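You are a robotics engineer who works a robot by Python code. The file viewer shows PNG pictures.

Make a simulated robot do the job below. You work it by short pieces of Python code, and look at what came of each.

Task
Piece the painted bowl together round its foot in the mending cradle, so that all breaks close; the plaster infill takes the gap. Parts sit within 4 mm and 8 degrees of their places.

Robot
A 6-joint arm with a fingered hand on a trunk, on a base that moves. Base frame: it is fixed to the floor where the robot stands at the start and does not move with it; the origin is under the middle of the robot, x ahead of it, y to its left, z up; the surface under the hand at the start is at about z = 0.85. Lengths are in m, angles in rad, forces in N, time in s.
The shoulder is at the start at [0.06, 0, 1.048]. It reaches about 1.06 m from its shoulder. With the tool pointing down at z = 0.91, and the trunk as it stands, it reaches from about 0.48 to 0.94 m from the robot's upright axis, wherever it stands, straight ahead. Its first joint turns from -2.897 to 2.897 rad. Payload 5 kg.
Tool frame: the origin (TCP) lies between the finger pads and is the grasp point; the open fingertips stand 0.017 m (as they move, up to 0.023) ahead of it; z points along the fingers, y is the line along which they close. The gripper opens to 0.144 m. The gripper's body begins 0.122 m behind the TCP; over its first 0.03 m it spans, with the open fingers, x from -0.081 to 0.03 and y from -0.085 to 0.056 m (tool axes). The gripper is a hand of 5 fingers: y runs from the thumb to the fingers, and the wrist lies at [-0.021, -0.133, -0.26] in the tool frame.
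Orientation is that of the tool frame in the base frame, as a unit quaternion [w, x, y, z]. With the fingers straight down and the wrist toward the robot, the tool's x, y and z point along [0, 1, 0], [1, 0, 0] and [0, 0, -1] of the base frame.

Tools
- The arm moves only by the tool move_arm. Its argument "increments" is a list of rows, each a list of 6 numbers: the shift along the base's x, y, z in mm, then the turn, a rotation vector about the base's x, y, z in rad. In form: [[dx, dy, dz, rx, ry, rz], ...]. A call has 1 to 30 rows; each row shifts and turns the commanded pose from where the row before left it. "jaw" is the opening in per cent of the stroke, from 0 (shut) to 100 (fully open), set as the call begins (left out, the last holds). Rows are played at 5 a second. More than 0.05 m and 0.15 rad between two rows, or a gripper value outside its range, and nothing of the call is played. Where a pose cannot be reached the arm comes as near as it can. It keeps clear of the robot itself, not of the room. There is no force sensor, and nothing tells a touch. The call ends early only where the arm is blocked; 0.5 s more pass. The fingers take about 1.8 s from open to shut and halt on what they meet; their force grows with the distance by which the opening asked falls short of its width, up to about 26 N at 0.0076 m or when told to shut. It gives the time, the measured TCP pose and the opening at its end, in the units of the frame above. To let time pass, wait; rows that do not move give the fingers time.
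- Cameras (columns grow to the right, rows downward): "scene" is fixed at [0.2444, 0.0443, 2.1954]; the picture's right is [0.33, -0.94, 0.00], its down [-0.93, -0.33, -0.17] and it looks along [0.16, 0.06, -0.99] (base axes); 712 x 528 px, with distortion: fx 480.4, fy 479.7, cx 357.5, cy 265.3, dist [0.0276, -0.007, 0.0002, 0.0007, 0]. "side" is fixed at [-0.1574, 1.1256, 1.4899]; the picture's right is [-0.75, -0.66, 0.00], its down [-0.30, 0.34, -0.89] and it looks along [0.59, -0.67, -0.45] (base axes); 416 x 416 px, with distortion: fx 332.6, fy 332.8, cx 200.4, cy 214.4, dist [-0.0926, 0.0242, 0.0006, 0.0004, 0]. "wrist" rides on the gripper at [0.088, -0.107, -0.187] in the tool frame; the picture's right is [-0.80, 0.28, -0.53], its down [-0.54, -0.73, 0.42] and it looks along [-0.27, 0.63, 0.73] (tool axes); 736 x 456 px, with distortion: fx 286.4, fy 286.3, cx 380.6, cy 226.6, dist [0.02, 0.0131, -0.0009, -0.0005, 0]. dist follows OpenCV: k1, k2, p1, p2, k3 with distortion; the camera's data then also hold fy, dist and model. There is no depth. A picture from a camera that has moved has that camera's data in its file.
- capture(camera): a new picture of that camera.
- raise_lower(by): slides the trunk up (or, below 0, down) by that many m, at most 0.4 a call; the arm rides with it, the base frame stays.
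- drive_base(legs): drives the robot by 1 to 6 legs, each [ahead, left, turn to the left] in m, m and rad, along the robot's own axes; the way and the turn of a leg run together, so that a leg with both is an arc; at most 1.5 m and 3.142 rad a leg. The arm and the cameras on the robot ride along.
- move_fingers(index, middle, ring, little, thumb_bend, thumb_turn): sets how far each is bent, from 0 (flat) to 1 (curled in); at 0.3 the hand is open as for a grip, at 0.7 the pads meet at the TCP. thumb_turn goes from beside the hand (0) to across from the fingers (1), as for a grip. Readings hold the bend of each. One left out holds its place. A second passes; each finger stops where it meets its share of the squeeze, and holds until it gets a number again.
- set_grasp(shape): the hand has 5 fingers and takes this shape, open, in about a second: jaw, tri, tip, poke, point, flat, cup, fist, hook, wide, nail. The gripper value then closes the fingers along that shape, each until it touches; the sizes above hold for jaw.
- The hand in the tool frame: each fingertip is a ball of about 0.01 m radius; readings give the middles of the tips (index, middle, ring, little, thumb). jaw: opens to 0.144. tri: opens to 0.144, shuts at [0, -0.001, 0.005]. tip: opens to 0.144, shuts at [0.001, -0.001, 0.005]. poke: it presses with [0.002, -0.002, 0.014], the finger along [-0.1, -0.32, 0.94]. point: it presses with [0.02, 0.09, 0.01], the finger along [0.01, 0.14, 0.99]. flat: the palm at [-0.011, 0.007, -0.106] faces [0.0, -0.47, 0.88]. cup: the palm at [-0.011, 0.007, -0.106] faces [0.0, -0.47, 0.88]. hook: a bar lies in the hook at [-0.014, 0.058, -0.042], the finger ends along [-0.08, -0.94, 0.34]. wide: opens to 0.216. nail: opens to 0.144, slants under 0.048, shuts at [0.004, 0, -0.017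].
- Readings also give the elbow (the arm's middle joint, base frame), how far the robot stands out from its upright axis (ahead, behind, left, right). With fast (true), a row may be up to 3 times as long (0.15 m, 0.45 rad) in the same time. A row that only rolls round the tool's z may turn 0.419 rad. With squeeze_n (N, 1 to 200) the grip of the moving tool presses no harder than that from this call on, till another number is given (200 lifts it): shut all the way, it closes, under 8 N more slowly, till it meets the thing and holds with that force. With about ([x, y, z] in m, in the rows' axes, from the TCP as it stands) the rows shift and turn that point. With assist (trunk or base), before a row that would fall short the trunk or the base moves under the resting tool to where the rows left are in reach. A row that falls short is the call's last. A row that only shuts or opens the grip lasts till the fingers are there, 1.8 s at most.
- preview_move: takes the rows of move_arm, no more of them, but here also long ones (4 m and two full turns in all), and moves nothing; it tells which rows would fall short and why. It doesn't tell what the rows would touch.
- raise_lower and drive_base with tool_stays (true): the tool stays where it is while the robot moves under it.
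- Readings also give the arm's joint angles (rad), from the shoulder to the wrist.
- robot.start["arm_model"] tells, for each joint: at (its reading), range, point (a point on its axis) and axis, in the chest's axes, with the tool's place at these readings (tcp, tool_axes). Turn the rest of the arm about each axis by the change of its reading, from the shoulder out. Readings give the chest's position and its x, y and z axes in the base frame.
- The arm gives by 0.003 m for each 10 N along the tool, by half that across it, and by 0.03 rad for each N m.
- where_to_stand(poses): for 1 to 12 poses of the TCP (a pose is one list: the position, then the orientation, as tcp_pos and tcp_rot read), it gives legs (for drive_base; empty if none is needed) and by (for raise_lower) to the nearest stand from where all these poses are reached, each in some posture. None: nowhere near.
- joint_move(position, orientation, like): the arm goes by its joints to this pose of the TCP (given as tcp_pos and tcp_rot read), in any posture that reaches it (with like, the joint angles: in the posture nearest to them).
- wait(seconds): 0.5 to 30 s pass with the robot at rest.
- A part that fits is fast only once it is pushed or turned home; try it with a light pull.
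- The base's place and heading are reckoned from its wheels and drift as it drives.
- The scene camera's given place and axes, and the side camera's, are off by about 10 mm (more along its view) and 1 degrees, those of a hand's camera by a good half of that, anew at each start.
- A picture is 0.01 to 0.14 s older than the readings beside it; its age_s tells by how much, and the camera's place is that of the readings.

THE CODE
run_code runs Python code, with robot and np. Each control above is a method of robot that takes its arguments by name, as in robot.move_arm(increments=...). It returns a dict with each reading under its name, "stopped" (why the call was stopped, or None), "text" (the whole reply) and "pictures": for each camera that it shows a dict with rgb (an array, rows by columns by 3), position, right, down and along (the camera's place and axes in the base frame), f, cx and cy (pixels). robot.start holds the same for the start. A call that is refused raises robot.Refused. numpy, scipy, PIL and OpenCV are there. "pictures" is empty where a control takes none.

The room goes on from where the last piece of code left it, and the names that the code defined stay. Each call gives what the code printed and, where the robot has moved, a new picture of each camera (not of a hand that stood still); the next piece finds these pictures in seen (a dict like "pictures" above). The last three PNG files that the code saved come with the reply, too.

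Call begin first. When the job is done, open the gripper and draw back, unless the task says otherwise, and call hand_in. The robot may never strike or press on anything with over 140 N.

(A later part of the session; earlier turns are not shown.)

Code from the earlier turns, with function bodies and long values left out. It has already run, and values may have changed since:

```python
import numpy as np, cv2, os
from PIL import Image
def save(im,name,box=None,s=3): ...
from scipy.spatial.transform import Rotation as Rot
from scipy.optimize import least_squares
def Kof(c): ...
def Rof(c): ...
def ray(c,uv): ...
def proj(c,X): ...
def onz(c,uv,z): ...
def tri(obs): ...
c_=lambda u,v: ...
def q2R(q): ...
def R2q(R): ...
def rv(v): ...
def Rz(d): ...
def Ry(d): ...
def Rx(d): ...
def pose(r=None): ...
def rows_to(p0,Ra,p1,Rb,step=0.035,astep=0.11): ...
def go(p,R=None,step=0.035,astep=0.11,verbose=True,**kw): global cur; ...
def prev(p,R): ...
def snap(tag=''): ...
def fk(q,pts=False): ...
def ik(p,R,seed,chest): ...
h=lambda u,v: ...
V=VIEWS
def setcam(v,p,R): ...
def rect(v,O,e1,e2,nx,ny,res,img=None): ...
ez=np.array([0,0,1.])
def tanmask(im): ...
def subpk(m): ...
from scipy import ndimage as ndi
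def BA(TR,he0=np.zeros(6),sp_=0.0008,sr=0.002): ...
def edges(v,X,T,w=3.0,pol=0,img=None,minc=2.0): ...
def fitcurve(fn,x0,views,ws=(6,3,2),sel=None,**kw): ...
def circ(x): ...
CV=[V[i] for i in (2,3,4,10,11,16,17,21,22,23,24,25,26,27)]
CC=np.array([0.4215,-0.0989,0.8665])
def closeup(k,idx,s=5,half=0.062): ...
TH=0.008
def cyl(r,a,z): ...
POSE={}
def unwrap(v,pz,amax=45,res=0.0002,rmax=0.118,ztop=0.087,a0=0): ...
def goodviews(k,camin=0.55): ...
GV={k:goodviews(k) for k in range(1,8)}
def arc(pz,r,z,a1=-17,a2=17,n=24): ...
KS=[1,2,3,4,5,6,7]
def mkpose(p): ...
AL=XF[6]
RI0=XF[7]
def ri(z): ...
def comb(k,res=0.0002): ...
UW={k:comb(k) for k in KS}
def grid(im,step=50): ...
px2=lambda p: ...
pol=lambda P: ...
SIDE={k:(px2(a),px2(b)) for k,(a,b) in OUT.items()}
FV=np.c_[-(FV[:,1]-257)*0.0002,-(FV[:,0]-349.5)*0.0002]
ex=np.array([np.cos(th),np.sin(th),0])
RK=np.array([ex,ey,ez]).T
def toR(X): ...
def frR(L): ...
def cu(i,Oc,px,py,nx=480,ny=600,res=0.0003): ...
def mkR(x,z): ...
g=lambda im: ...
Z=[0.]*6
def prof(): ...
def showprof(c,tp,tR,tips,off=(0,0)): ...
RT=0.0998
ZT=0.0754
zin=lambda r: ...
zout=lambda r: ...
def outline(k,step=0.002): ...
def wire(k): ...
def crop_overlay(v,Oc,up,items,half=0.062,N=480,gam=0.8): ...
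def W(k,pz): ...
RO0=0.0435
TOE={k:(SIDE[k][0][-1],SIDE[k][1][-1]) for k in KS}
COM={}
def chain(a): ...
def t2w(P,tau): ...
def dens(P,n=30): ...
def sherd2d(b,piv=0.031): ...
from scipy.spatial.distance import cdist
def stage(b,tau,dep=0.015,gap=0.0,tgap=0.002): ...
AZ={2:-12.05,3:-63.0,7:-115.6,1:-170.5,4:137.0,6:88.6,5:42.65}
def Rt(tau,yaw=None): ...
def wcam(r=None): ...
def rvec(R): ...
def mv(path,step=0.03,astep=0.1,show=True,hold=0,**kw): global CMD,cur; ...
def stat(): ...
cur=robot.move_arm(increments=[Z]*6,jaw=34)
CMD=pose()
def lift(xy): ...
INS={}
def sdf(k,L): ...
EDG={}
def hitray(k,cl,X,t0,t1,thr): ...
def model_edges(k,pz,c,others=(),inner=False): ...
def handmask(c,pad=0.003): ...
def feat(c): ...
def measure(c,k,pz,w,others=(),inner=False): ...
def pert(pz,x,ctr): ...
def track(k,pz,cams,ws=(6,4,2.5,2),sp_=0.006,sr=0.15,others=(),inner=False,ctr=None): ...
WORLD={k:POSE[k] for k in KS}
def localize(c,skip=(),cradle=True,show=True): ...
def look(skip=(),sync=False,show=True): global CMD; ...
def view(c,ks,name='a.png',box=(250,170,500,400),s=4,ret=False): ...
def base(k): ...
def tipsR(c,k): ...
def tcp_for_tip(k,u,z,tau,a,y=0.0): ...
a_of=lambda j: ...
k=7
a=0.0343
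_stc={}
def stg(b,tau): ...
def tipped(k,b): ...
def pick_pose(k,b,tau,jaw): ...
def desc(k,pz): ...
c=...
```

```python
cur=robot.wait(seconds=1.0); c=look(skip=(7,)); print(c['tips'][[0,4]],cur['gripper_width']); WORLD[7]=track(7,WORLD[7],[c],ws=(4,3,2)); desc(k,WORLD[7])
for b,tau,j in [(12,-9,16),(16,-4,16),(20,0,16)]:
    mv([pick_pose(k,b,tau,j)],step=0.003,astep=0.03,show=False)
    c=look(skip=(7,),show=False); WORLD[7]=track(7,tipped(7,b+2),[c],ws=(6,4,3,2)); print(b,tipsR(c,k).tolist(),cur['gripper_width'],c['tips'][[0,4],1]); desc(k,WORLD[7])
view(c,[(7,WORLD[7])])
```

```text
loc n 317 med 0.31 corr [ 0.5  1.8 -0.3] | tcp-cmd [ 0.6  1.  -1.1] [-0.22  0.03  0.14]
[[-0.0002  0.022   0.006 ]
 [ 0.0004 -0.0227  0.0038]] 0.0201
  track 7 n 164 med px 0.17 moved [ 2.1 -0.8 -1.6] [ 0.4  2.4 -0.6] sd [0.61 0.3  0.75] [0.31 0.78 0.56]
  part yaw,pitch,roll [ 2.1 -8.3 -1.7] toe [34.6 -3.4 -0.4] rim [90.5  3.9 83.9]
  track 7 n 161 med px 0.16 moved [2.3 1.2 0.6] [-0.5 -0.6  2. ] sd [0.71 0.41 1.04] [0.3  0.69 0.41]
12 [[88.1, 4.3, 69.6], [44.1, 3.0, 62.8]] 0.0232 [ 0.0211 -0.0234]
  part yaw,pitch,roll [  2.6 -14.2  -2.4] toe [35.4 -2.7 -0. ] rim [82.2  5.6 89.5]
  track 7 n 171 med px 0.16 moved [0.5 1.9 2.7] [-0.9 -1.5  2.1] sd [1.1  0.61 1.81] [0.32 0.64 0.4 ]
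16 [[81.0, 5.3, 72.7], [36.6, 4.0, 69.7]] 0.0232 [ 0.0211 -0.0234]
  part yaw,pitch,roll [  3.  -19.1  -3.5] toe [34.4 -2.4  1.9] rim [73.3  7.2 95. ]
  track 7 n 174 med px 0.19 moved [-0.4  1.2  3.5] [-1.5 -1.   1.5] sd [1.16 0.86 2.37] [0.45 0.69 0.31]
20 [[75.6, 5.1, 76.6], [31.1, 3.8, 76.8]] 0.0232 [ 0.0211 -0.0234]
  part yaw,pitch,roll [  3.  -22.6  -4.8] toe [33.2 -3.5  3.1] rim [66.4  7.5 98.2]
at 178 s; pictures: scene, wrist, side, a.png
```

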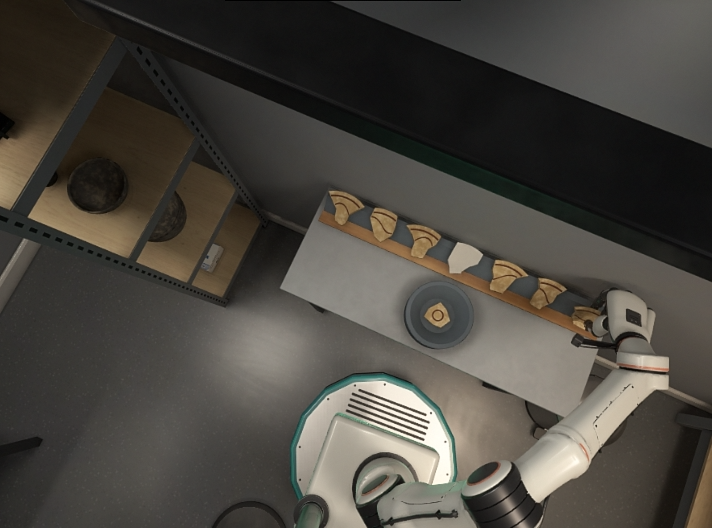

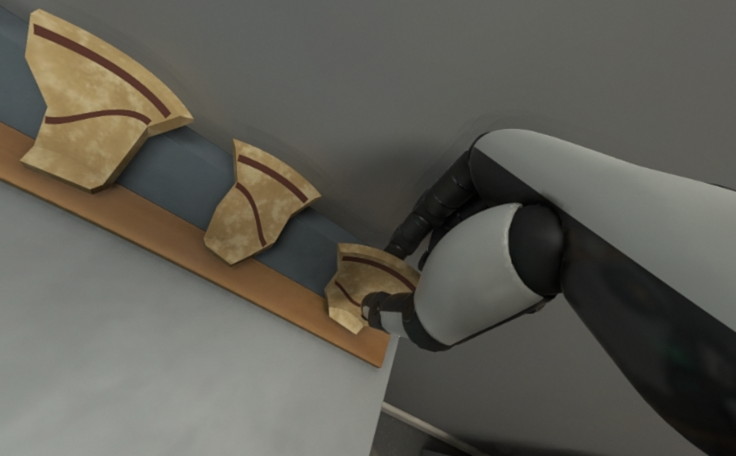

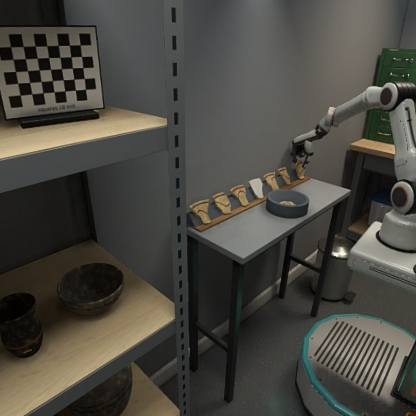

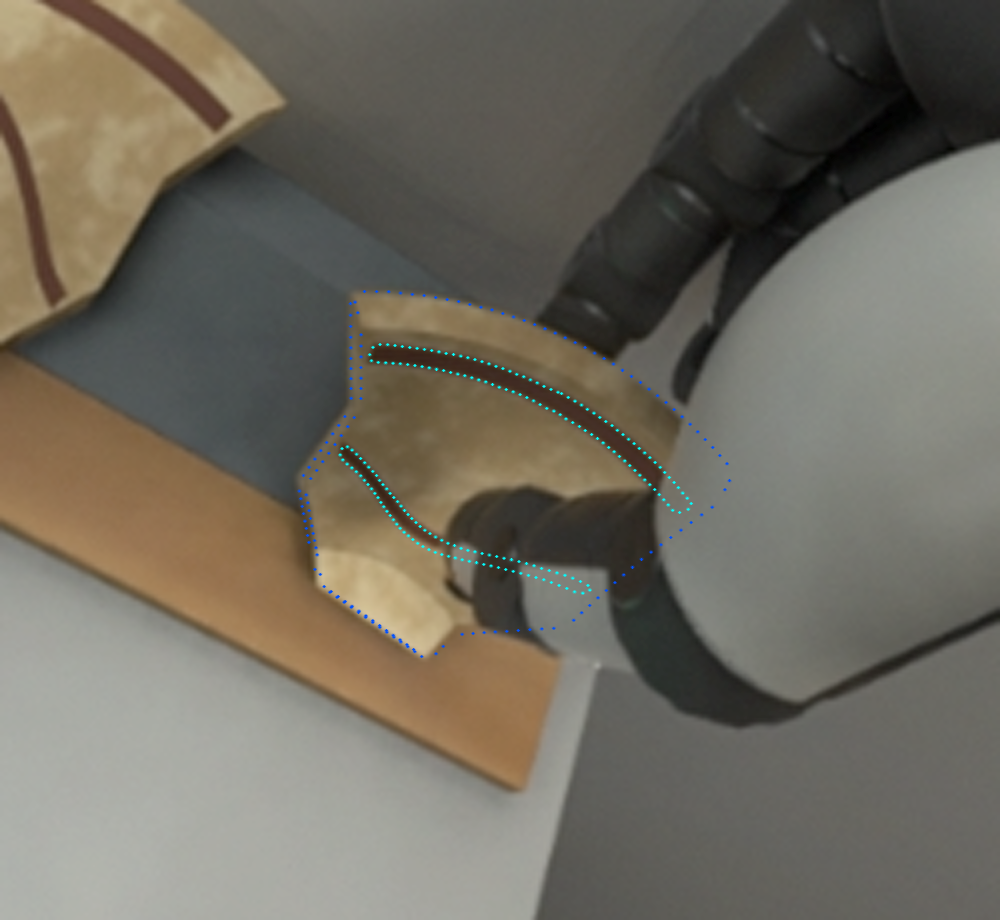

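```python
p=base(k)+RK@[0.0545,0.0055,0.0865]
mv([(p,Rt(5))],step=0.003,astep=0.03)
cur=robot.move_arm(increments=[Z]*8,jaw=0,squeeze_n=5); stat()
c=look(skip=(7,)); WORLD[7]=track(7,tipped(7,28),[c],ws=(6,4,3,2)); print(tipsR(c,k).tolist(),c['tips'][[0,4]]); desc(k,WORLD[7])
cur=robot.move_arm(increments=[Z]*5,jaw=0,squeeze_n=14); stat()
c=look(skip=(7,)); WORLD[7]=track(7,WORLD[7],[c],ws=(4,3,2)); print(tipsR(c,k).tolist(),c['tips'][[0,4]]); desc(k,WORLD[7])
view(c,[(7,WORLD[7])])
```

```text
t 180 err mm [-2.5  0.3 -2. ] deg [-0.5  0.4  0.1] w 0.0232 q [0.648, 0.492, 0.0, 1.487, 0.213, 0.846, -1.059]
t 182 err mm [-2.7  0.2 -2.2] deg [-0.5  0.2  0.1] w 0.0031 q [0.648, 0.492, 0.0, 1.489, 0.215, 0.845, -1.061]
  loc n 342 med 0.24 corr [ 0.7 -0.5 -0.3] | tcp-cmd [-0.8  0.9 -2.1] [-0.39  0.26  0.14]
  track 7 n 156 med px 0.14 moved [-2.4  3.2  8.9] [ 0.8 -2.2  5.2] sd [0.97 0.84 2.67] [0.25 0.37 0.31]
[[64.1, 7.6, 77.8], [38.4, 6.2, 82.6]] [[ 0.0013  0.011   0.0056]
 [-0.0001 -0.015   0.0032]]
  part yaw,pitch,roll [  6.  -29.8  -3.3] toe [32.5 -0.   8.1] rim [ 53.2   9.6 106.9]
t 183 err mm [-2.7  0.2 -2.2] deg [-0.5  0.2  0.1] w 0.0001 q [0.648, 0.492, 0.0, 1.489, 0.215, 0.845, -1.061]
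  loc n 342 med 0.24 corr [ 0.7 -0.5 -0.2] | tcp-cmd [-0.8  0.9 -2.1] [-0.39  0.25  0.14]
  track 7 n 166 med px 0.15 moved [ 1.6 -1.4 -4.9] [-0.3  1.6  0.2] sd [0.98 0.88 2.76] [0.28 0.41 0.26]
[[62.5, 9.1, 77.0], [40.3, 6.2, 81.8]] [[ 0.0028  0.0095  0.0065]
 [-0.0001 -0.013   0.0038]]
  part yaw,pitch,roll [  6.3 -28.1  -3.6] toe [32.8 -1.7  3.5] rim [ 56.1   8.7 101.7]
at 183 s; pictures: scene, wrist, side, a.png
```

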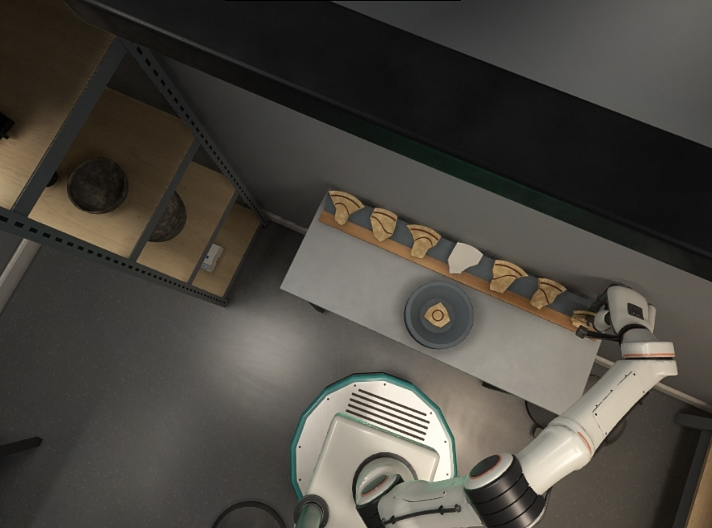

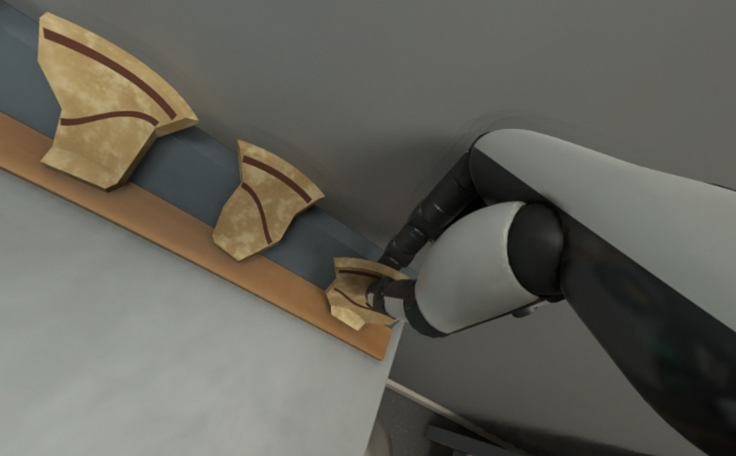

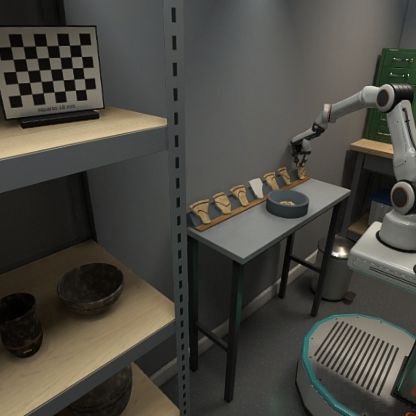

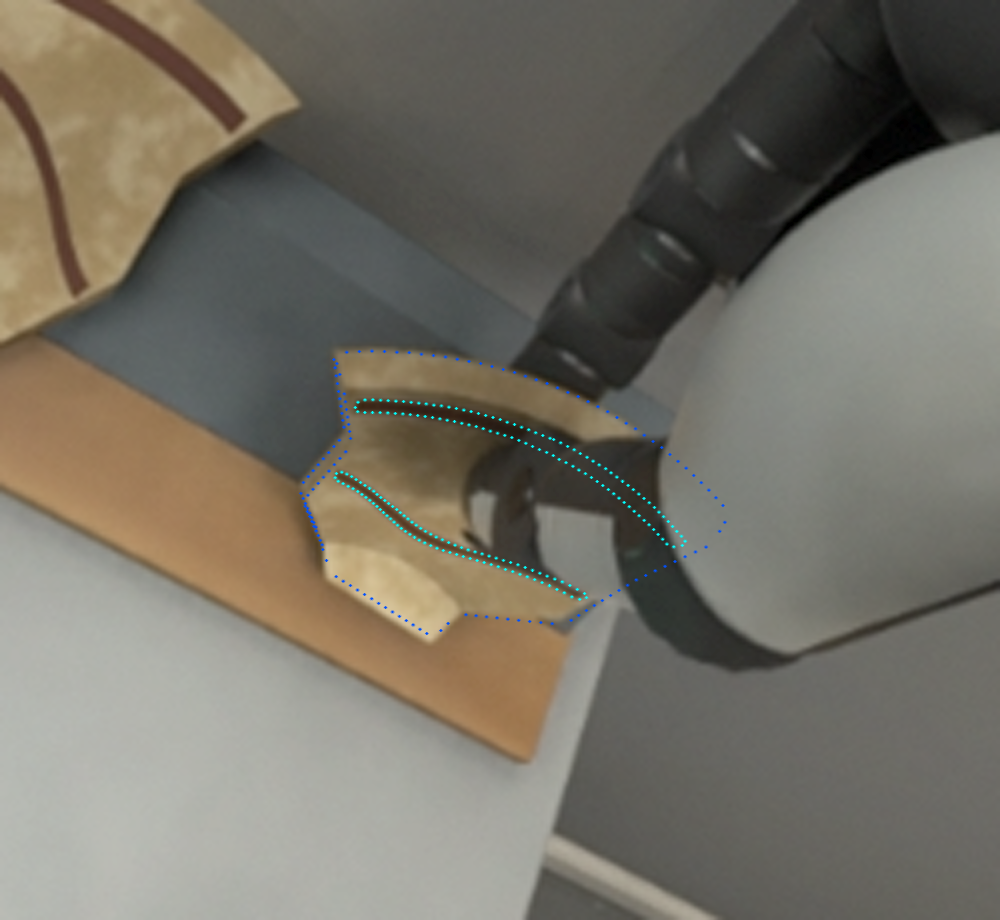

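```python
def inhand(c,pz): return (c['tR'].T@(pz[0]-c['tp']),c['tR'].T@pz[1])
def fromhand(tp,tR,h): return (tp+tR@h[0],tR@h[1])
def hdesc(h):
    Rn=Rt(37,0).T; print('  in hand: TCP in part',(-h[1].T@h[0]*1000).round(1),'rot vs nominal (tool axes)',np.degrees(rvec(h[1]@Rn.T)).round(1))
H=inhand(c,WORLD[7]); hdesc(H)
mv([(CMD[0]+ez*0.025-ex*0.004,CMD[1])],step=0.004)
c=look(skip=(7,)); WORLD[7]=track(7,fromhand(c['tp'],c['tR'],H),[c],ws=(6,4,3,2)); print(c['tips'][[0,4]]); H=inhand(c,WORLD[7]); hdesc(H)
view(c,[(7,WORLD[7])])
```

```text
in hand: TCP in part [89.2 -1.2 61.4] rot vs nominal (tool axes) [ 3.5 -3.3 -4.1]
t 185 err mm [-3.  -0.1 -0.2] deg [-0.6  0.3  0.1] w 0.0001 q [0.653, 0.461, 0.0, 1.47, 0.18, 0.899, -1.052]
  loc n 342 med 0.19 corr [-0.9  0.6 -1.1] | tcp-cmd [-1.2  0.2 -1. ] [-0.5   0.14  0.1 ]
  track 7 n 190 med px 0.11 moved [-0.4  2.3 -8.8] [-1.6 -0.1  0.4] sd [0.87 0.78 2.64] [0.29 0.31 0.18]
[[ 0.0028  0.0095  0.0065]
 [-0.0001 -0.013   0.0038]]
  in hand: TCP in part [93.7 -5.1 68.7] rot vs nominal (tool axes) [ 3.3 -5.  -4.3]
at 185 s; pictures: scene, wrist, side, a.png
```

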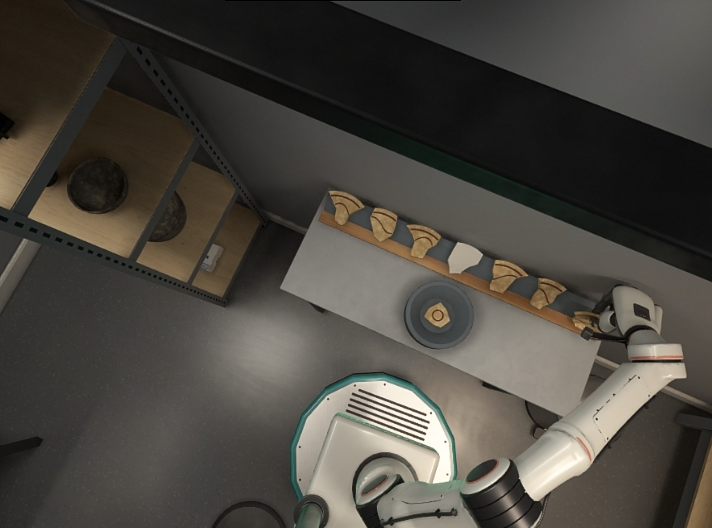

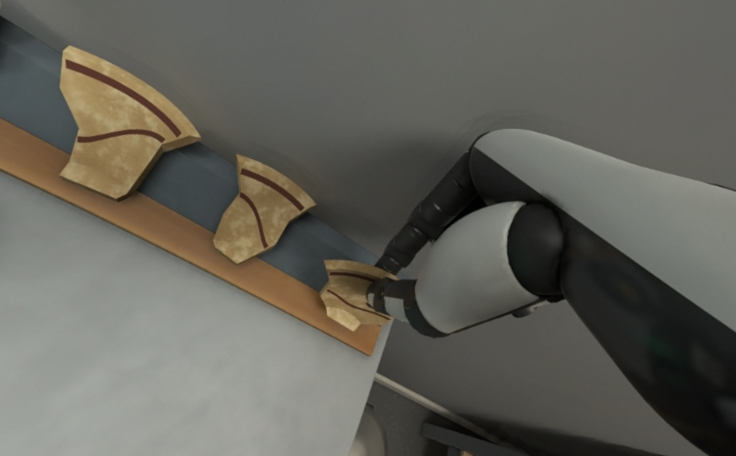

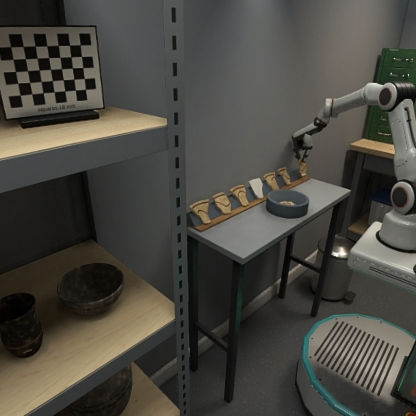

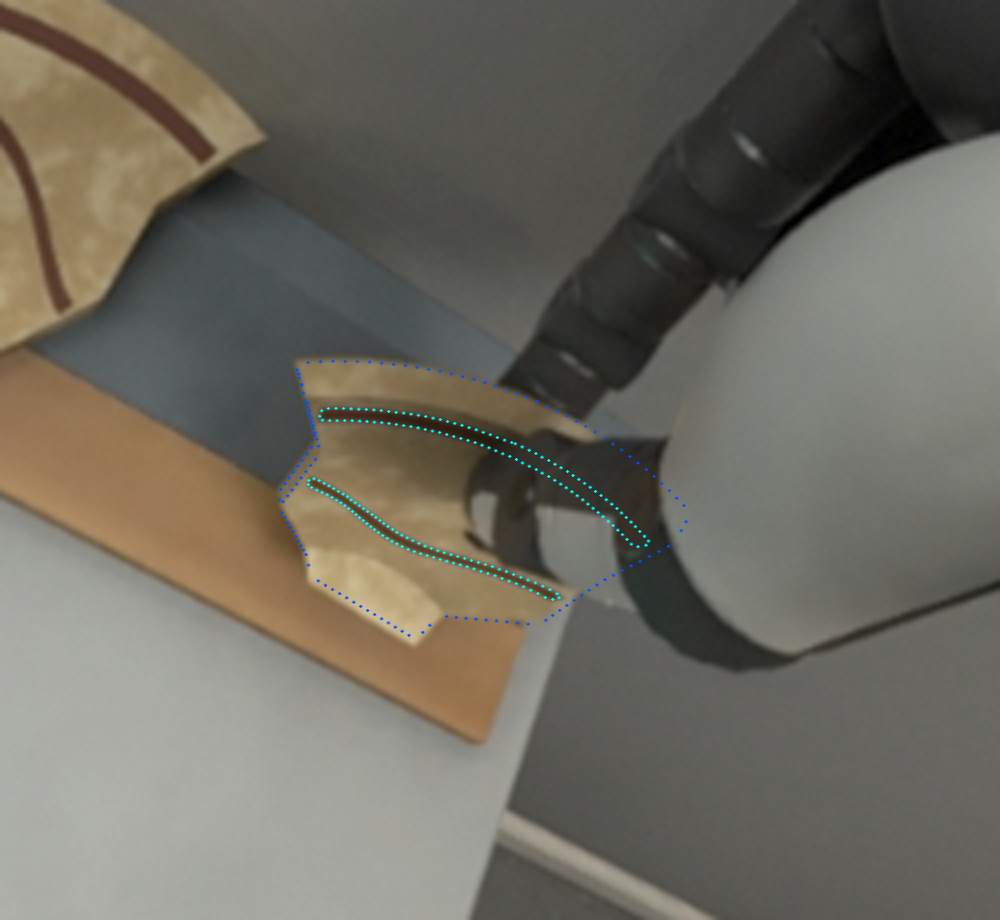

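```python
for n in range(2):
    cur=robot.wait(seconds=0.7)
    c=look(skip=(7,),show=False); WORLD[7]=track(7,fromhand(c['tp'],c['tR'],H),[c],ws=(4,3,2),sp_=0.002); print(cur['time'],c['tips'][[0,4]].tolist(),cur['gripper_width']); H=inhand(c,WORLD[7]); hdesc(H); desc(7,WORLD[7])
view(c,[(7,WORLD[7])])
print(cur['text'])
```

```text
track 7 n 192 med px 0.12 moved [ 0.1  0.2 -0.2] [-0.  -0.2 -0.7] sd [0.48 0.46 1.48] [0.29 0.2  0.16]
185.6 [[0.0028, 0.0095, 0.0065], [-0.0001, -0.013, 0.0038]] 0.0003
  in hand: TCP in part [93.8 -5.2 68.8] rot vs nominal (tool axes) [ 3.1 -4.9 -3.6]
  part yaw,pitch,roll [  6.9 -28.4  -5.6] toe [28.3 -1.4 20.3] rim [ 50.9  11.7 118.3]
  track 7 n 192 med px 0.11 moved [ 0.   0.  -0.1] [0.1 0.  0. ] sd [0.5  0.46 1.54] [0.28 0.21 0.16]
186.3 [[0.0028, 0.0095, 0.0065], [-0.0001, -0.013, 0.0038]] 0.0003
  in hand: TCP in part [93.8 -5.1 68.9] rot vs nominal (tool axes) [ 3.1 -4.8 -3.6]
  part yaw,pitch,roll [  6.9 -28.4  -5.5] toe [28.3 -1.4 20.2] rim [ 50.9  11.7 118.2]
time: 186.3
tcp_pos: [0.541, -0.4576, 0.9669]
tcp_rot: [-0.03, 0.732, 0.68, -0.035]
gripper_width: 0.0003
shape: tip
bend: [0.68, 1.0, 1.0, 1.0, 0.69, 1.0]
fingertips: [[0.0028, 0.0095, 0.0065], [-0.012, -0.0029, -0.0834], [-0.0356, -0.0061, -0.0934], [-0.0532, -0.0064, -0.1004], [-0.0001, -0.013, 0.0038]]
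joint angles: [0.653, 0.461, 0.0, 1.47, 0.18, 0.899, -1.052]
elbow: [0.1169, -0.2303, 1.3465]
trunk travel left (down, up): [-0.457, 0.133]
robot x, y, heading: [-0.1019, -0.1142, 0.005]
stands out: [0.712, 0.319, 0.319, 0.439]
chest position: [-0.0982, -0.1121, 1.0472]
chest axes: [[1.0, 0.0033, -0.0011], [-0.0033, 1.0, 0.0007], [0.0011, -0.0007, 1.0]]
at 186 s; pictures: scene, wrist, side, a.png
```

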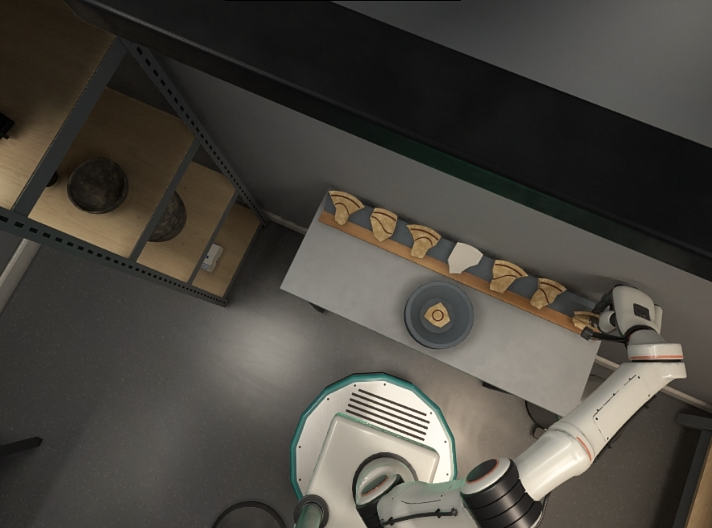

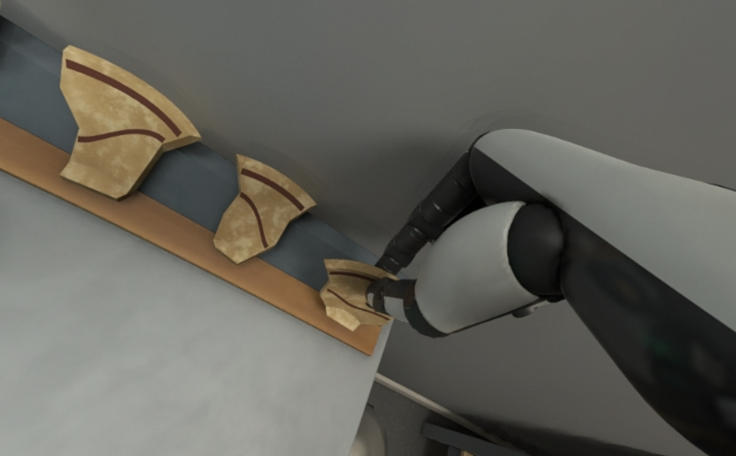

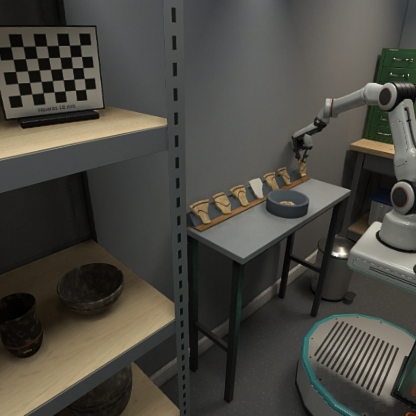

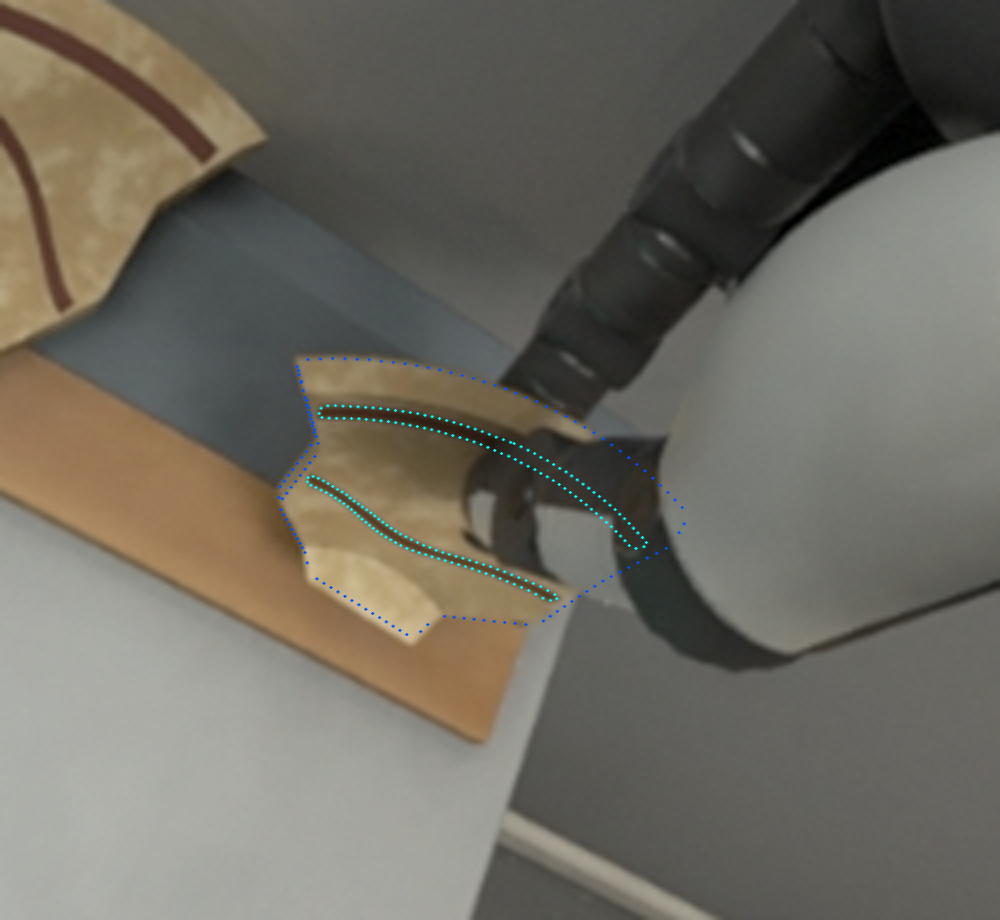

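```python
del WORLD[7]
def held(k,ws=(4,3,2),sp_=0.002,show=True,sync=False):
    global H
    c=wcam(); c['hm']=handmask(c); pz=fromhand(c['tp'],c['tR'],H); WORLD[k]=pz; localize(c,skip=(k,),show=show)
    if sync:
        globals()['CMD']=(c['tp'].copy(),c['tR'].copy())
    pz=track(k,fromhand(c['tp'],c['tR'],H),[c],ws=ws,sp_=sp_); WORLD[k]=pz; H=inhand(c,pz); hdesc(H); return c
mv([(base(k)+RK@[0.0,0.02,0.115],Rt(10))],step=0.008,astep=0.04); c=held(7)
mv([(base(k)+RK@[-0.04,0.06,0.11],Rt(35))],step=0.008,astep=0.05); c=held(7)
view(c,[(7,WORLD[7])]); print(c['tips'][[0,4]])
```

```text
t 188 err mm [-0.3 -0.4  0.8] deg [-0.4  0.1  0.1] w 0.0003 q [0.656, 0.368, 0.0, 1.573, 0.082, 0.963, -1.019]
  loc n 342 med 0.15 corr [ 1.   0.2 -0.4] | tcp-cmd [-0.2  0.6 -0.1] [-0.22  0.12  0.01]
  track 7 n 188 med px 0.12 moved [ 1.  -1.3 -3.8] [-0.7  0.2 -0.1] sd [0.44 0.62 1.9 ] [0.37 0.26 0.16]
  in hand: TCP in part [94.3 -4.6 72.9] rot vs nominal (tool axes) [ 3.4 -5.5 -3.3]
t 191 err mm [-0.6  1.8  0.4] deg [-0.1  0.   0.4] w 0.0003 q [0.527, 0.524, 0.0, 1.333, -0.417, 1.487, -0.89]
  loc n 379 med 0.15 corr [-0.1  0.7 -1.2] | tcp-cmd [-1.1  1.1 -0.2] [-0.06  0.01  0.31]
  track 7 n 192 med px 0.10 moved [ 0.  -0.5 -2. ] [-0.6 -0.5 -0.1] sd [0.38 0.56 1.89] [0.35 0.27 0.21]
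  in hand: TCP in part [94.6 -4.5 74.6] rot vs nominal (tool axes) [ 2.8 -5.9 -2.9]
[[ 0.0028  0.0095  0.0065]
 [-0.0001 -0.013   0.0038]]
at 191 s; pictures: scene, wrist, side, a.png
```

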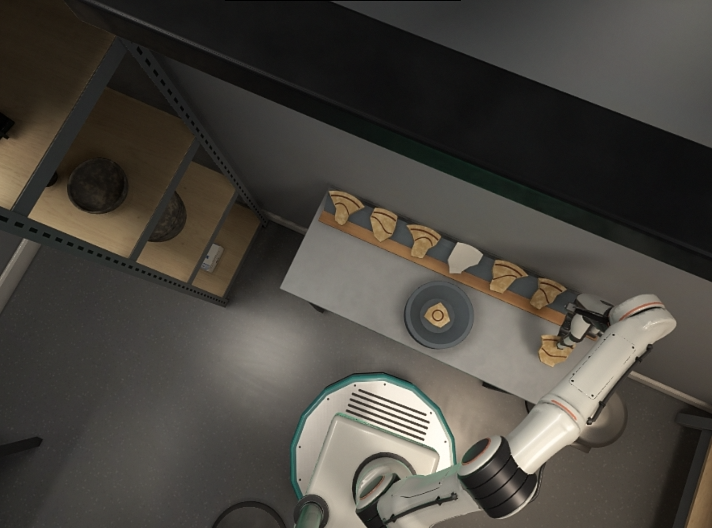

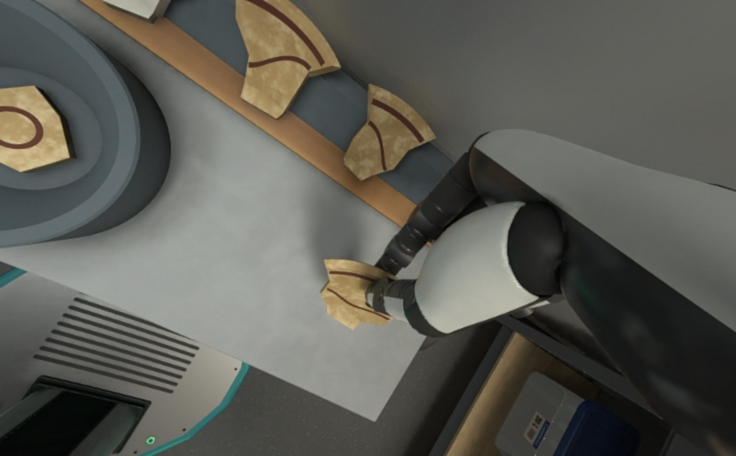

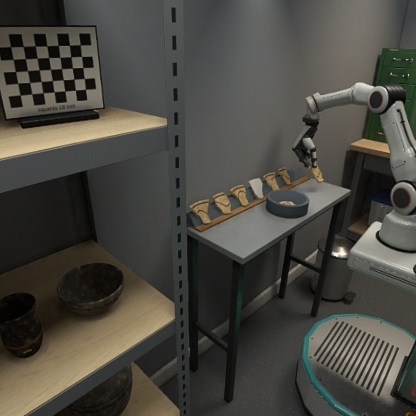

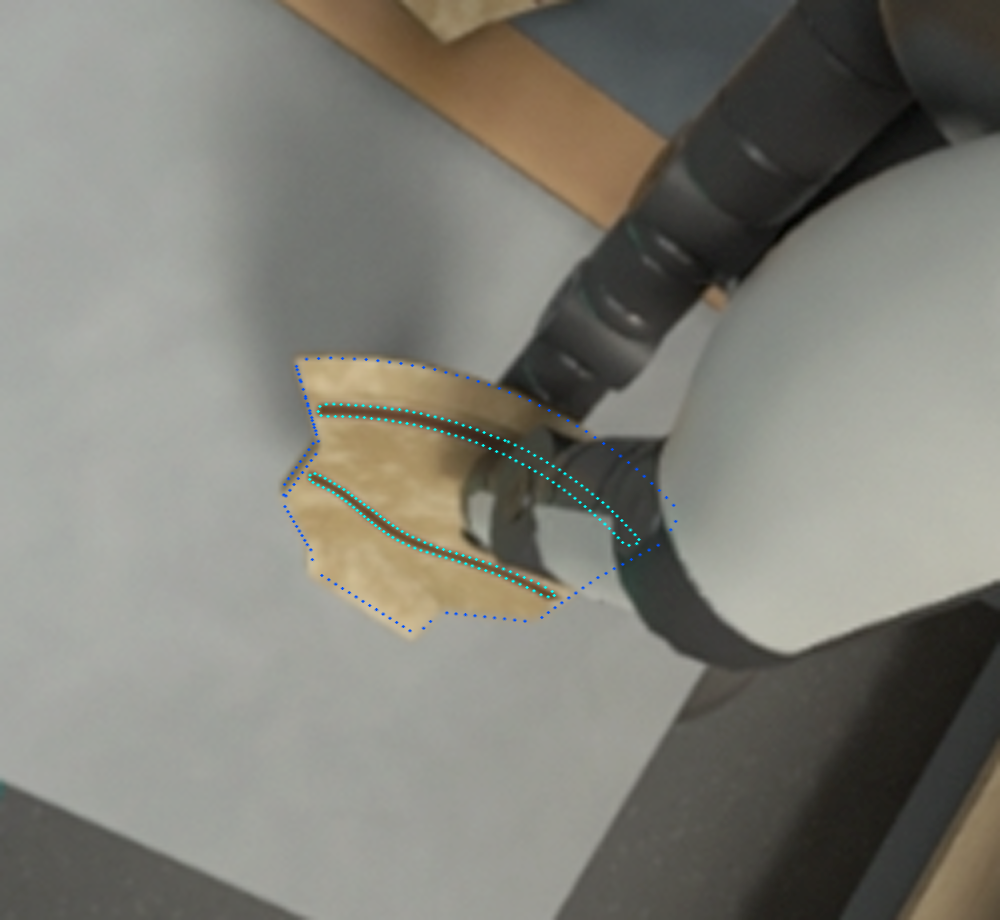

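```python
for v in V: feat(v)
SIDE0={k:(SIDE[k][0].copy(),SIDE[k][1].copy()) for k in KS}
def segpts(vx,th_,zt):
    # vx: 10x2 (L top..bottom, R bottom..top)
    X=[];T=[]
    ts=np.linspace(0.15,0.85,6)
    for p,q in zip(vx[:-1],vx[1:]):
        xy=p+(q-p)*ts[:,None]; xy2=xy+(q-p)*0.01
        f=lambda a:np.c_[a,np.clip((np.hypot(*a.T)-RI0)*np.tan(AL),th_,zt)]
        X.append(f(xy)); t=f(xy2)-f(xy); T.append(t/np.linalg.norm(t,axis=1,keepdims=True))
    return np.vstack(X),np.vstack(T)
NEW={}
for k in KS:
    v0=np.vstack([SIDE[k][0],SIDE[k][1][::-1]]); x=np.r_[v0.ravel(),TH,0,0,0]; pz=POSE[k]
    for w in (2.5,1.5,1.5):
        X,T=segpts(x[:20].reshape(10,2),x[20],ZT); D=[]
        for i in GV[k]:
            v=V[i]; cl=(v['position']-pz[0])@pz[1]
            p,n,ok=edges(v,(X+x[21:24])@pz[1].T+pz[0],T@pz[1].T,w,-1,img=v['rgb'][...,0].astype(np.float32),minc=8)
            ok&=~hitray(k,cl,X,-0.09,-0.004,-0.0003)
            if ok.any(): D.append((v,p[ok],n[ok],ok))
        def f(x):
            X,_=segpts(x[:20].reshape(10,2),x[20],ZT); Xw=(X+x[21:24])@pz[1].T+pz[0]; vv=x[:20].reshape(10,2)
            return np.concatenate([((proj(v,Xw[ok])-p)*n).sum(1)/0.3 for v,p,n,ok in D]+[(x[:20]-v0.ravel())/0.0006,(np.hypot(*vv[[0,9]].T)-RT)/0.0001,x[21:24]/np.array([1e-5,1e-5,1e-5 if k!=4 else 1e-3])])
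        s=least_squares(f,x,loss='soft_l1',x_scale=1e-3); x=s.x
    NEW[k]=x; print(k,len(s.fun),'med',(np.median(np.abs(s.fun))*0.3).round(2),'toe top',x[20].round(4),x[23].round(4),((x[:20]-v0.ravel())*1000).round(1).tolist())
```

```text
1 127 med 0.18 toe top 0.0038 -0.0 [0.7, -0.5, 2.2, -0.6, 1.4, -0.5, -0.5, 2.1, -1.6, -0.5, -1.6, 0.2, -0.6, -0.4, 0.0, 0.0, 0.0, 0.0, 2.5, 3.6]
2 214 med 0.16 toe top 0.004 -0.0 [0.8, -1.3, -0.1, -1.7, -1.0, 2.1, -0.8, 1.4, -1.5, -0.4, -1.6, -0.1, -3.2, 0.6, -5.7, 1.5, -0.0, 4.0, 0.0, 0.2]
3 298 med 0.17 toe top 0.0046 -0.0 [0.1, 0.2, 0.2, -10.6, -0.2, 0.9, -0.0, 1.5, -1.6, -0.0, -1.4, 0.4, -0.7, -2.4, -0.4, -3.0, 6.8, 1.9, 0.3, 0.3]
4 165 med 0.21 toe top 0.0035 0.0006 [0.2, 0.1, 0.0, 0.0, -0.3, 0.4, -3.1, 2.1, -1.5, 0.0, -1.6, 0.2, -0.5, -3.1, -0.4, -1.5, 0.0, 0.0, 0.2, -0.1]
5 271 med 0.18 toe top 0.0038 0.0 [0.3, -0.3, 0.5, -3.7, 0.1, -4.5, 4.6, 5.2, -1.7, -0.2, -1.2, 0.8, 0.3, -3.2, -0.0, -0.7, 4.8, 0.2, -0.0, 0.0]
6 215 med 0.17 toe top 0.0046 -0.0 [1.1, -2.3, 0.1, -1.6, -0.0, -0.1, -2.1, 0.7, -2.0, -0.5, -2.1, -0.1, -0.4, -2.5, 0.3, 3.7, 0.4, 1.1, 1.0, 3.1]
7 164 med 0.16 toe top 0.0043 0.0 [0.2, -0.1, 0.5, -3.5, 0.1, -2.2, -1.8, 1.0, -2.1, -0.4, -1.9, 0.7, -4.3, -0.1, -4.5, 1.0, 0.5, 3.2, 0.4, 1.3]
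at 191 s; pictures: none, as the robot has not moved
```

```python
NEW={}
for k in KS:
    v0=np.vstack([SIDE[k][0],SIDE[k][1][::-1]]); x=np.r_[v0.ravel(),TH,0,0,0]; pz=POSE[k]
    for w in (2.5,1.5,1.5):
        X,T=segpts(x[:20].reshape(10,2),x[20],ZT); D=[]
        for i in GV[k]:
            v=V[i]; cl=(v['position']-pz[0])@pz[1]
            p,n,ok=edges(v,(X+x[21:24])@pz[1].T+pz[0],T@pz[1].T,w,1,img=v['G'],minc=8)
            ok&=~hitray(k,cl,X,-0.09,-0.004,-0.0003)
            if ok.any(): D.append((v,p[ok],n[ok],ok))
        def f(x):
            X,_=segpts(x[:20].reshape(10,2),x[20],ZT); Xw=(X+x[21:24])@pz[1].T+pz[0]; vv=x[:20].reshape(10,2)
            return np.concatenate([((proj(v,Xw[ok])-p)*n).sum(1)/0.3 for v,p,n,ok in D]+[(x[:20]-v0.ravel())/0.0004,(np.hypot(*vv[[0,9]].T)-RT)/0.0001,x[21:24]/np.array([1e-5,1e-5,1e-5 if k!=4 else 1e-3])])
        s=least_squares(f,x,loss='soft_l1',x_scale=1e-3); x=s.x
    NEW[k]=x; print(k,len(s.fun),'med',(np.median(np.abs(s.fun))*0.3).round(2),'toe top',x[20].round(4),x[23].round(4),((x[:20]-v0.ravel())*1000).round(1).tolist())
k=7
```

```text
1 399 med 0.09 toe top 0.0107 -0.0 [0.2, 0.3, -0.2, 0.0, -0.2, 0.1, -0.0, 0.2, -1.0, -0.3, -0.9, 0.0, 0.2, 0.3, 1.4, -0.1, 0.6, 0.3, -0.1, -0.3]
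2 538 med 0.1 toe top 0.0107 -0.0 [0.4, -0.1, -0.2, 0.2, 0.3, -0.4, 0.1, 0.3, -1.1, -0.2, -1.1, -0.4, 0.3, -0.4, 0.4, -0.1, -0.1, 0.2, 0.0, 0.3]
3 801 med 0.08 toe top 0.0107 -0.0 [-0.1, 0.6, 0.2, -0.1, -1.0, 0.2, 0.1, 0.4, -0.9, -0.3, -0.5, -0.2, -0.0, 0.4, -0.0, -0.0, -0.0, 0.3, 0.1, -0.2]
4 767 med 0.07 toe top 0.011 -0.0005 [0.1, 0.2, -0.0, 0.6, 0.4, 0.3, -0.1, 0.4, -0.8, -0.2, -0.9, -0.1, 0.5, 0.0, 0.6, -0.1, 0.3, 0.0, 0.3, 0.1]
5 875 med 0.08 toe top 0.0106 -0.0001 [0.1, 0.2, 0.2, 0.1, 0.0, 0.2, 0.0, 0.4, -1.1, 0.2, -0.9, 0.5, -0.1, 0.1, 0.0, 0.3, 0.1, 0.1, -0.3, -0.3]
6 652 med 0.09 toe top 0.0108 -0.0 [-0.0, 0.4, 0.4, 0.2, -0.2, 0.1, 0.2, 0.2, -0.8, 0.6, -1.1, -0.5, 0.2, -0.6, 0.1, -0.1, -0.2, 0.2, -0.2, -0.1]
7 528 med 0.09 toe top 0.0109 -0.0 [-0.1, 0.5, -0.2, 0.1, 0.7, 0.1, 0.7, 0.7, -1.0, 0.8, -1.1, 0.4, -0.2, 0.1, 0.2, -0.0, -0.0, 0.1, -0.0, 0.2]
at 191 s; pictures: none, as the robot has not moved
```

```python
TH=0.0107; ZB=0.003
for j in KS:
    vv=NEW[j][:20].reshape(10,2); SIDE[j]=(vv[:5].copy(),vv[5:][::-1].copy())
POSE[4]=(POSE[4][0]+[0,0,-0.0003],POSE[4][1]); WORLD[4]=POSE[4]
zin=lambda r:np.clip((r-RI0)*np.tan(AL),TH,ZT)
zout=lambda r:np.clip((r-RO0)*np.tan(AL),ZB,ZT-0.001)
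TOE={j:(SIDE[j][0][-1],SIDE[j][1][-1]) for j in KS}
def sdf(k,L):
    sh=L.shape[:-1]; L=L.reshape(-1,3); r=np.hypot(L[:,0],L[:,1])
    d2=ndi.map_coordinates(INS[k],[(0.13-L[:,0])/0.0002,(0.08-L[:,1])/0.0002],order=1,mode='constant',cval=0.02)
    din=np.minimum(L[:,2]-TH,(ri(L[:,2])-r)*np.sin(AL)); dout=np.maximum(ZB-L[:,2],(r-RO0-L[:,2]/np.tan(AL))*np.sin(AL))
    return np.maximum.reduce([d2,din,dout,L[:,2]-ZT]).reshape(sh)
for j in KS:
    m=np.zeros((700,800),np.uint8); o=outline(j); cv2.fillPoly(m,[np.c_[(0.08-o[:,1])/0.0002,(0.13-o[:,0])/0.0002].round().astype(np.int32)],1)
    INS[j]=((ndi.distance_transform_edt(1-m)-ndi.distance_transform_edt(m))*0.0002).astype(np.float32)
    out=[]
    for X in wire(j):
        T1=np.roll(X,-1,0)-X; T0=X-np.roll(X,1,0); n1=T1/np.linalg.norm(T1,axis=1,keepdims=True); n0=T0/np.linalg.norm(T0,axis=1,keepdims=True)
        ok=(n1*n0).sum(1)>0.95; out.append((X[ok],n1[ok]))
    EDG[j]=out
def footc(x):
    vx=x.reshape(7,2); ts=np.linspace(0.15,0.85,8); X=np.vstack([p+(q-p)*ts[:,None] for p,q in zip(vx,np.roll(vx,-1,0))]); T=np.repeat(np.roll(vx,-1,0)-vx,8,0); T=T/np.linalg.norm(T,axis=1,keepdims=True)
    return np.c_[X+CC[:2],0*X[:,0]+0.8745],np.c_[T,0*X[:,0]]
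x,m_,n_=fitcurve(footc,FV.ravel(),CV,ws=(2,1.5),pol=-1); print(((x-FV.ravel())*1000).round(1),m_,n_); FV2=x.reshape(7,2)
ORD=[2,3,7,1,4,6,5]
def sidepts(P,rs):
    d=dens(P,60); r=np.hypot(*d.T); o=np.argsort(r); return np.interp(rs,r[o],np.arctan2(d[:,1],d[:,0])[o])
rs=np.linspace(0.042,0.098,15)
def gaps(az):
    g=[]
    for i,j in enumerate(ORD):
        n=ORD[(i+1)%7]; A=SIDE[j][1]@Rz(az[i])[:2,:2].T; B=dens(SIDE[n][0]@Rz(az[(i+1)%7])[:2,:2].T,80)
        Ap=dens(A,6)[2:-2]; T=np.repeat(np.diff(A,axis=0),6,0)[2:-2]; N=np.c_[-T[:,1],T[:,0]]; N/=np.linalg.norm(N,axis=1,keepdims=True)
        nb=B[cdist(Ap,B).argmin(1)]; g.append(((nb-Ap)*N).sum(1))
    return np.array(g)
def toegap(az):
    g=[]
    for i,j in enumerate(ORD):
        p,q=FV2[i],FV2[(i+1)%7]; t=(q-p)/np.linalg.norm(q-p); n=np.array([-t[1],t[0]]); g.append((np.array(TOE[j])@Rz(az[i])[:2,:2].T-p)@n)
    return np.array(g)
def f(az):
    g=gaps(az); t=toegap(az); return np.r_[(g.mean(1)-g.mean())*3,(t-t.mean()).ravel()]*1000
s=least_squares(f,[AZ[j] for j in ORD],diff_step=1e-3); print(s.x,(gaps(s.x).mean(1)*1000).round(2),(toegap(s.x)*1000).round(2).tolist())
AZ=dict(zip(ORD,s.x)); C0=np.array([CC[0],CC[1],0.8745-TH])
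TGT={j:(C0.copy(),Rz(AZ[j])) for j in KS}
im=np.zeros((1100,1100,3),np.uint8)
for j in KS:
    M=np.array([[0,0,0],[0,0,0.]]); Rr=Rz(AZ[j])[:2,:2]
    yy,xx=np.mgrid[:1100,:1100]; Pw=np.stack([-(yy-550)*0.0002,-(xx-550)*0.0002],-1); Lc=Pw@Rr
    u_=((0.07-Lc[...,1])/0.0002).astype(np.float32); v_=((0.118-Lc[...,0])/0.0002).astype(np.float32)
    msk=ndi.map_coordinates(INS[j],[(0.13-Lc[...,0])/0.0002,(0.08-Lc[...,1])/0.0002],order=1,cval=1)<0
    im[msk]=cv2.remap(UW[j],u_,v_,cv2.INTER_LINEAR)[msk]
cv2.fillPoly(im,[np.c_[550-FV2[:,1]/0.0002,550-FV2[:,0]/0.0002].round().astype(np.int32)],(200,170,110))
Image.fromarray(im).save('a.png')
```

```text
[ 0.   0.2 -0.3  0.6 -0.1  0.2  0.2  0.3 -0.  -0.1  0.1  0.1  1.3 -0.2] 0.05476680004893867 755
[ -10.941   -62.732  -116.1949 -169.9449  136.6923   87.6574   41.0349] [0.57 0.56 0.56 0.56 0.57 0.57 0.56] [[0.75, 0.57], [0.73, 0.79], [0.34, 0.5], [0.75, 0.43], [0.41, 0.51], [0.62, 0.5], [0.73, 0.79]]
at 191 s; pictures: a.png
```

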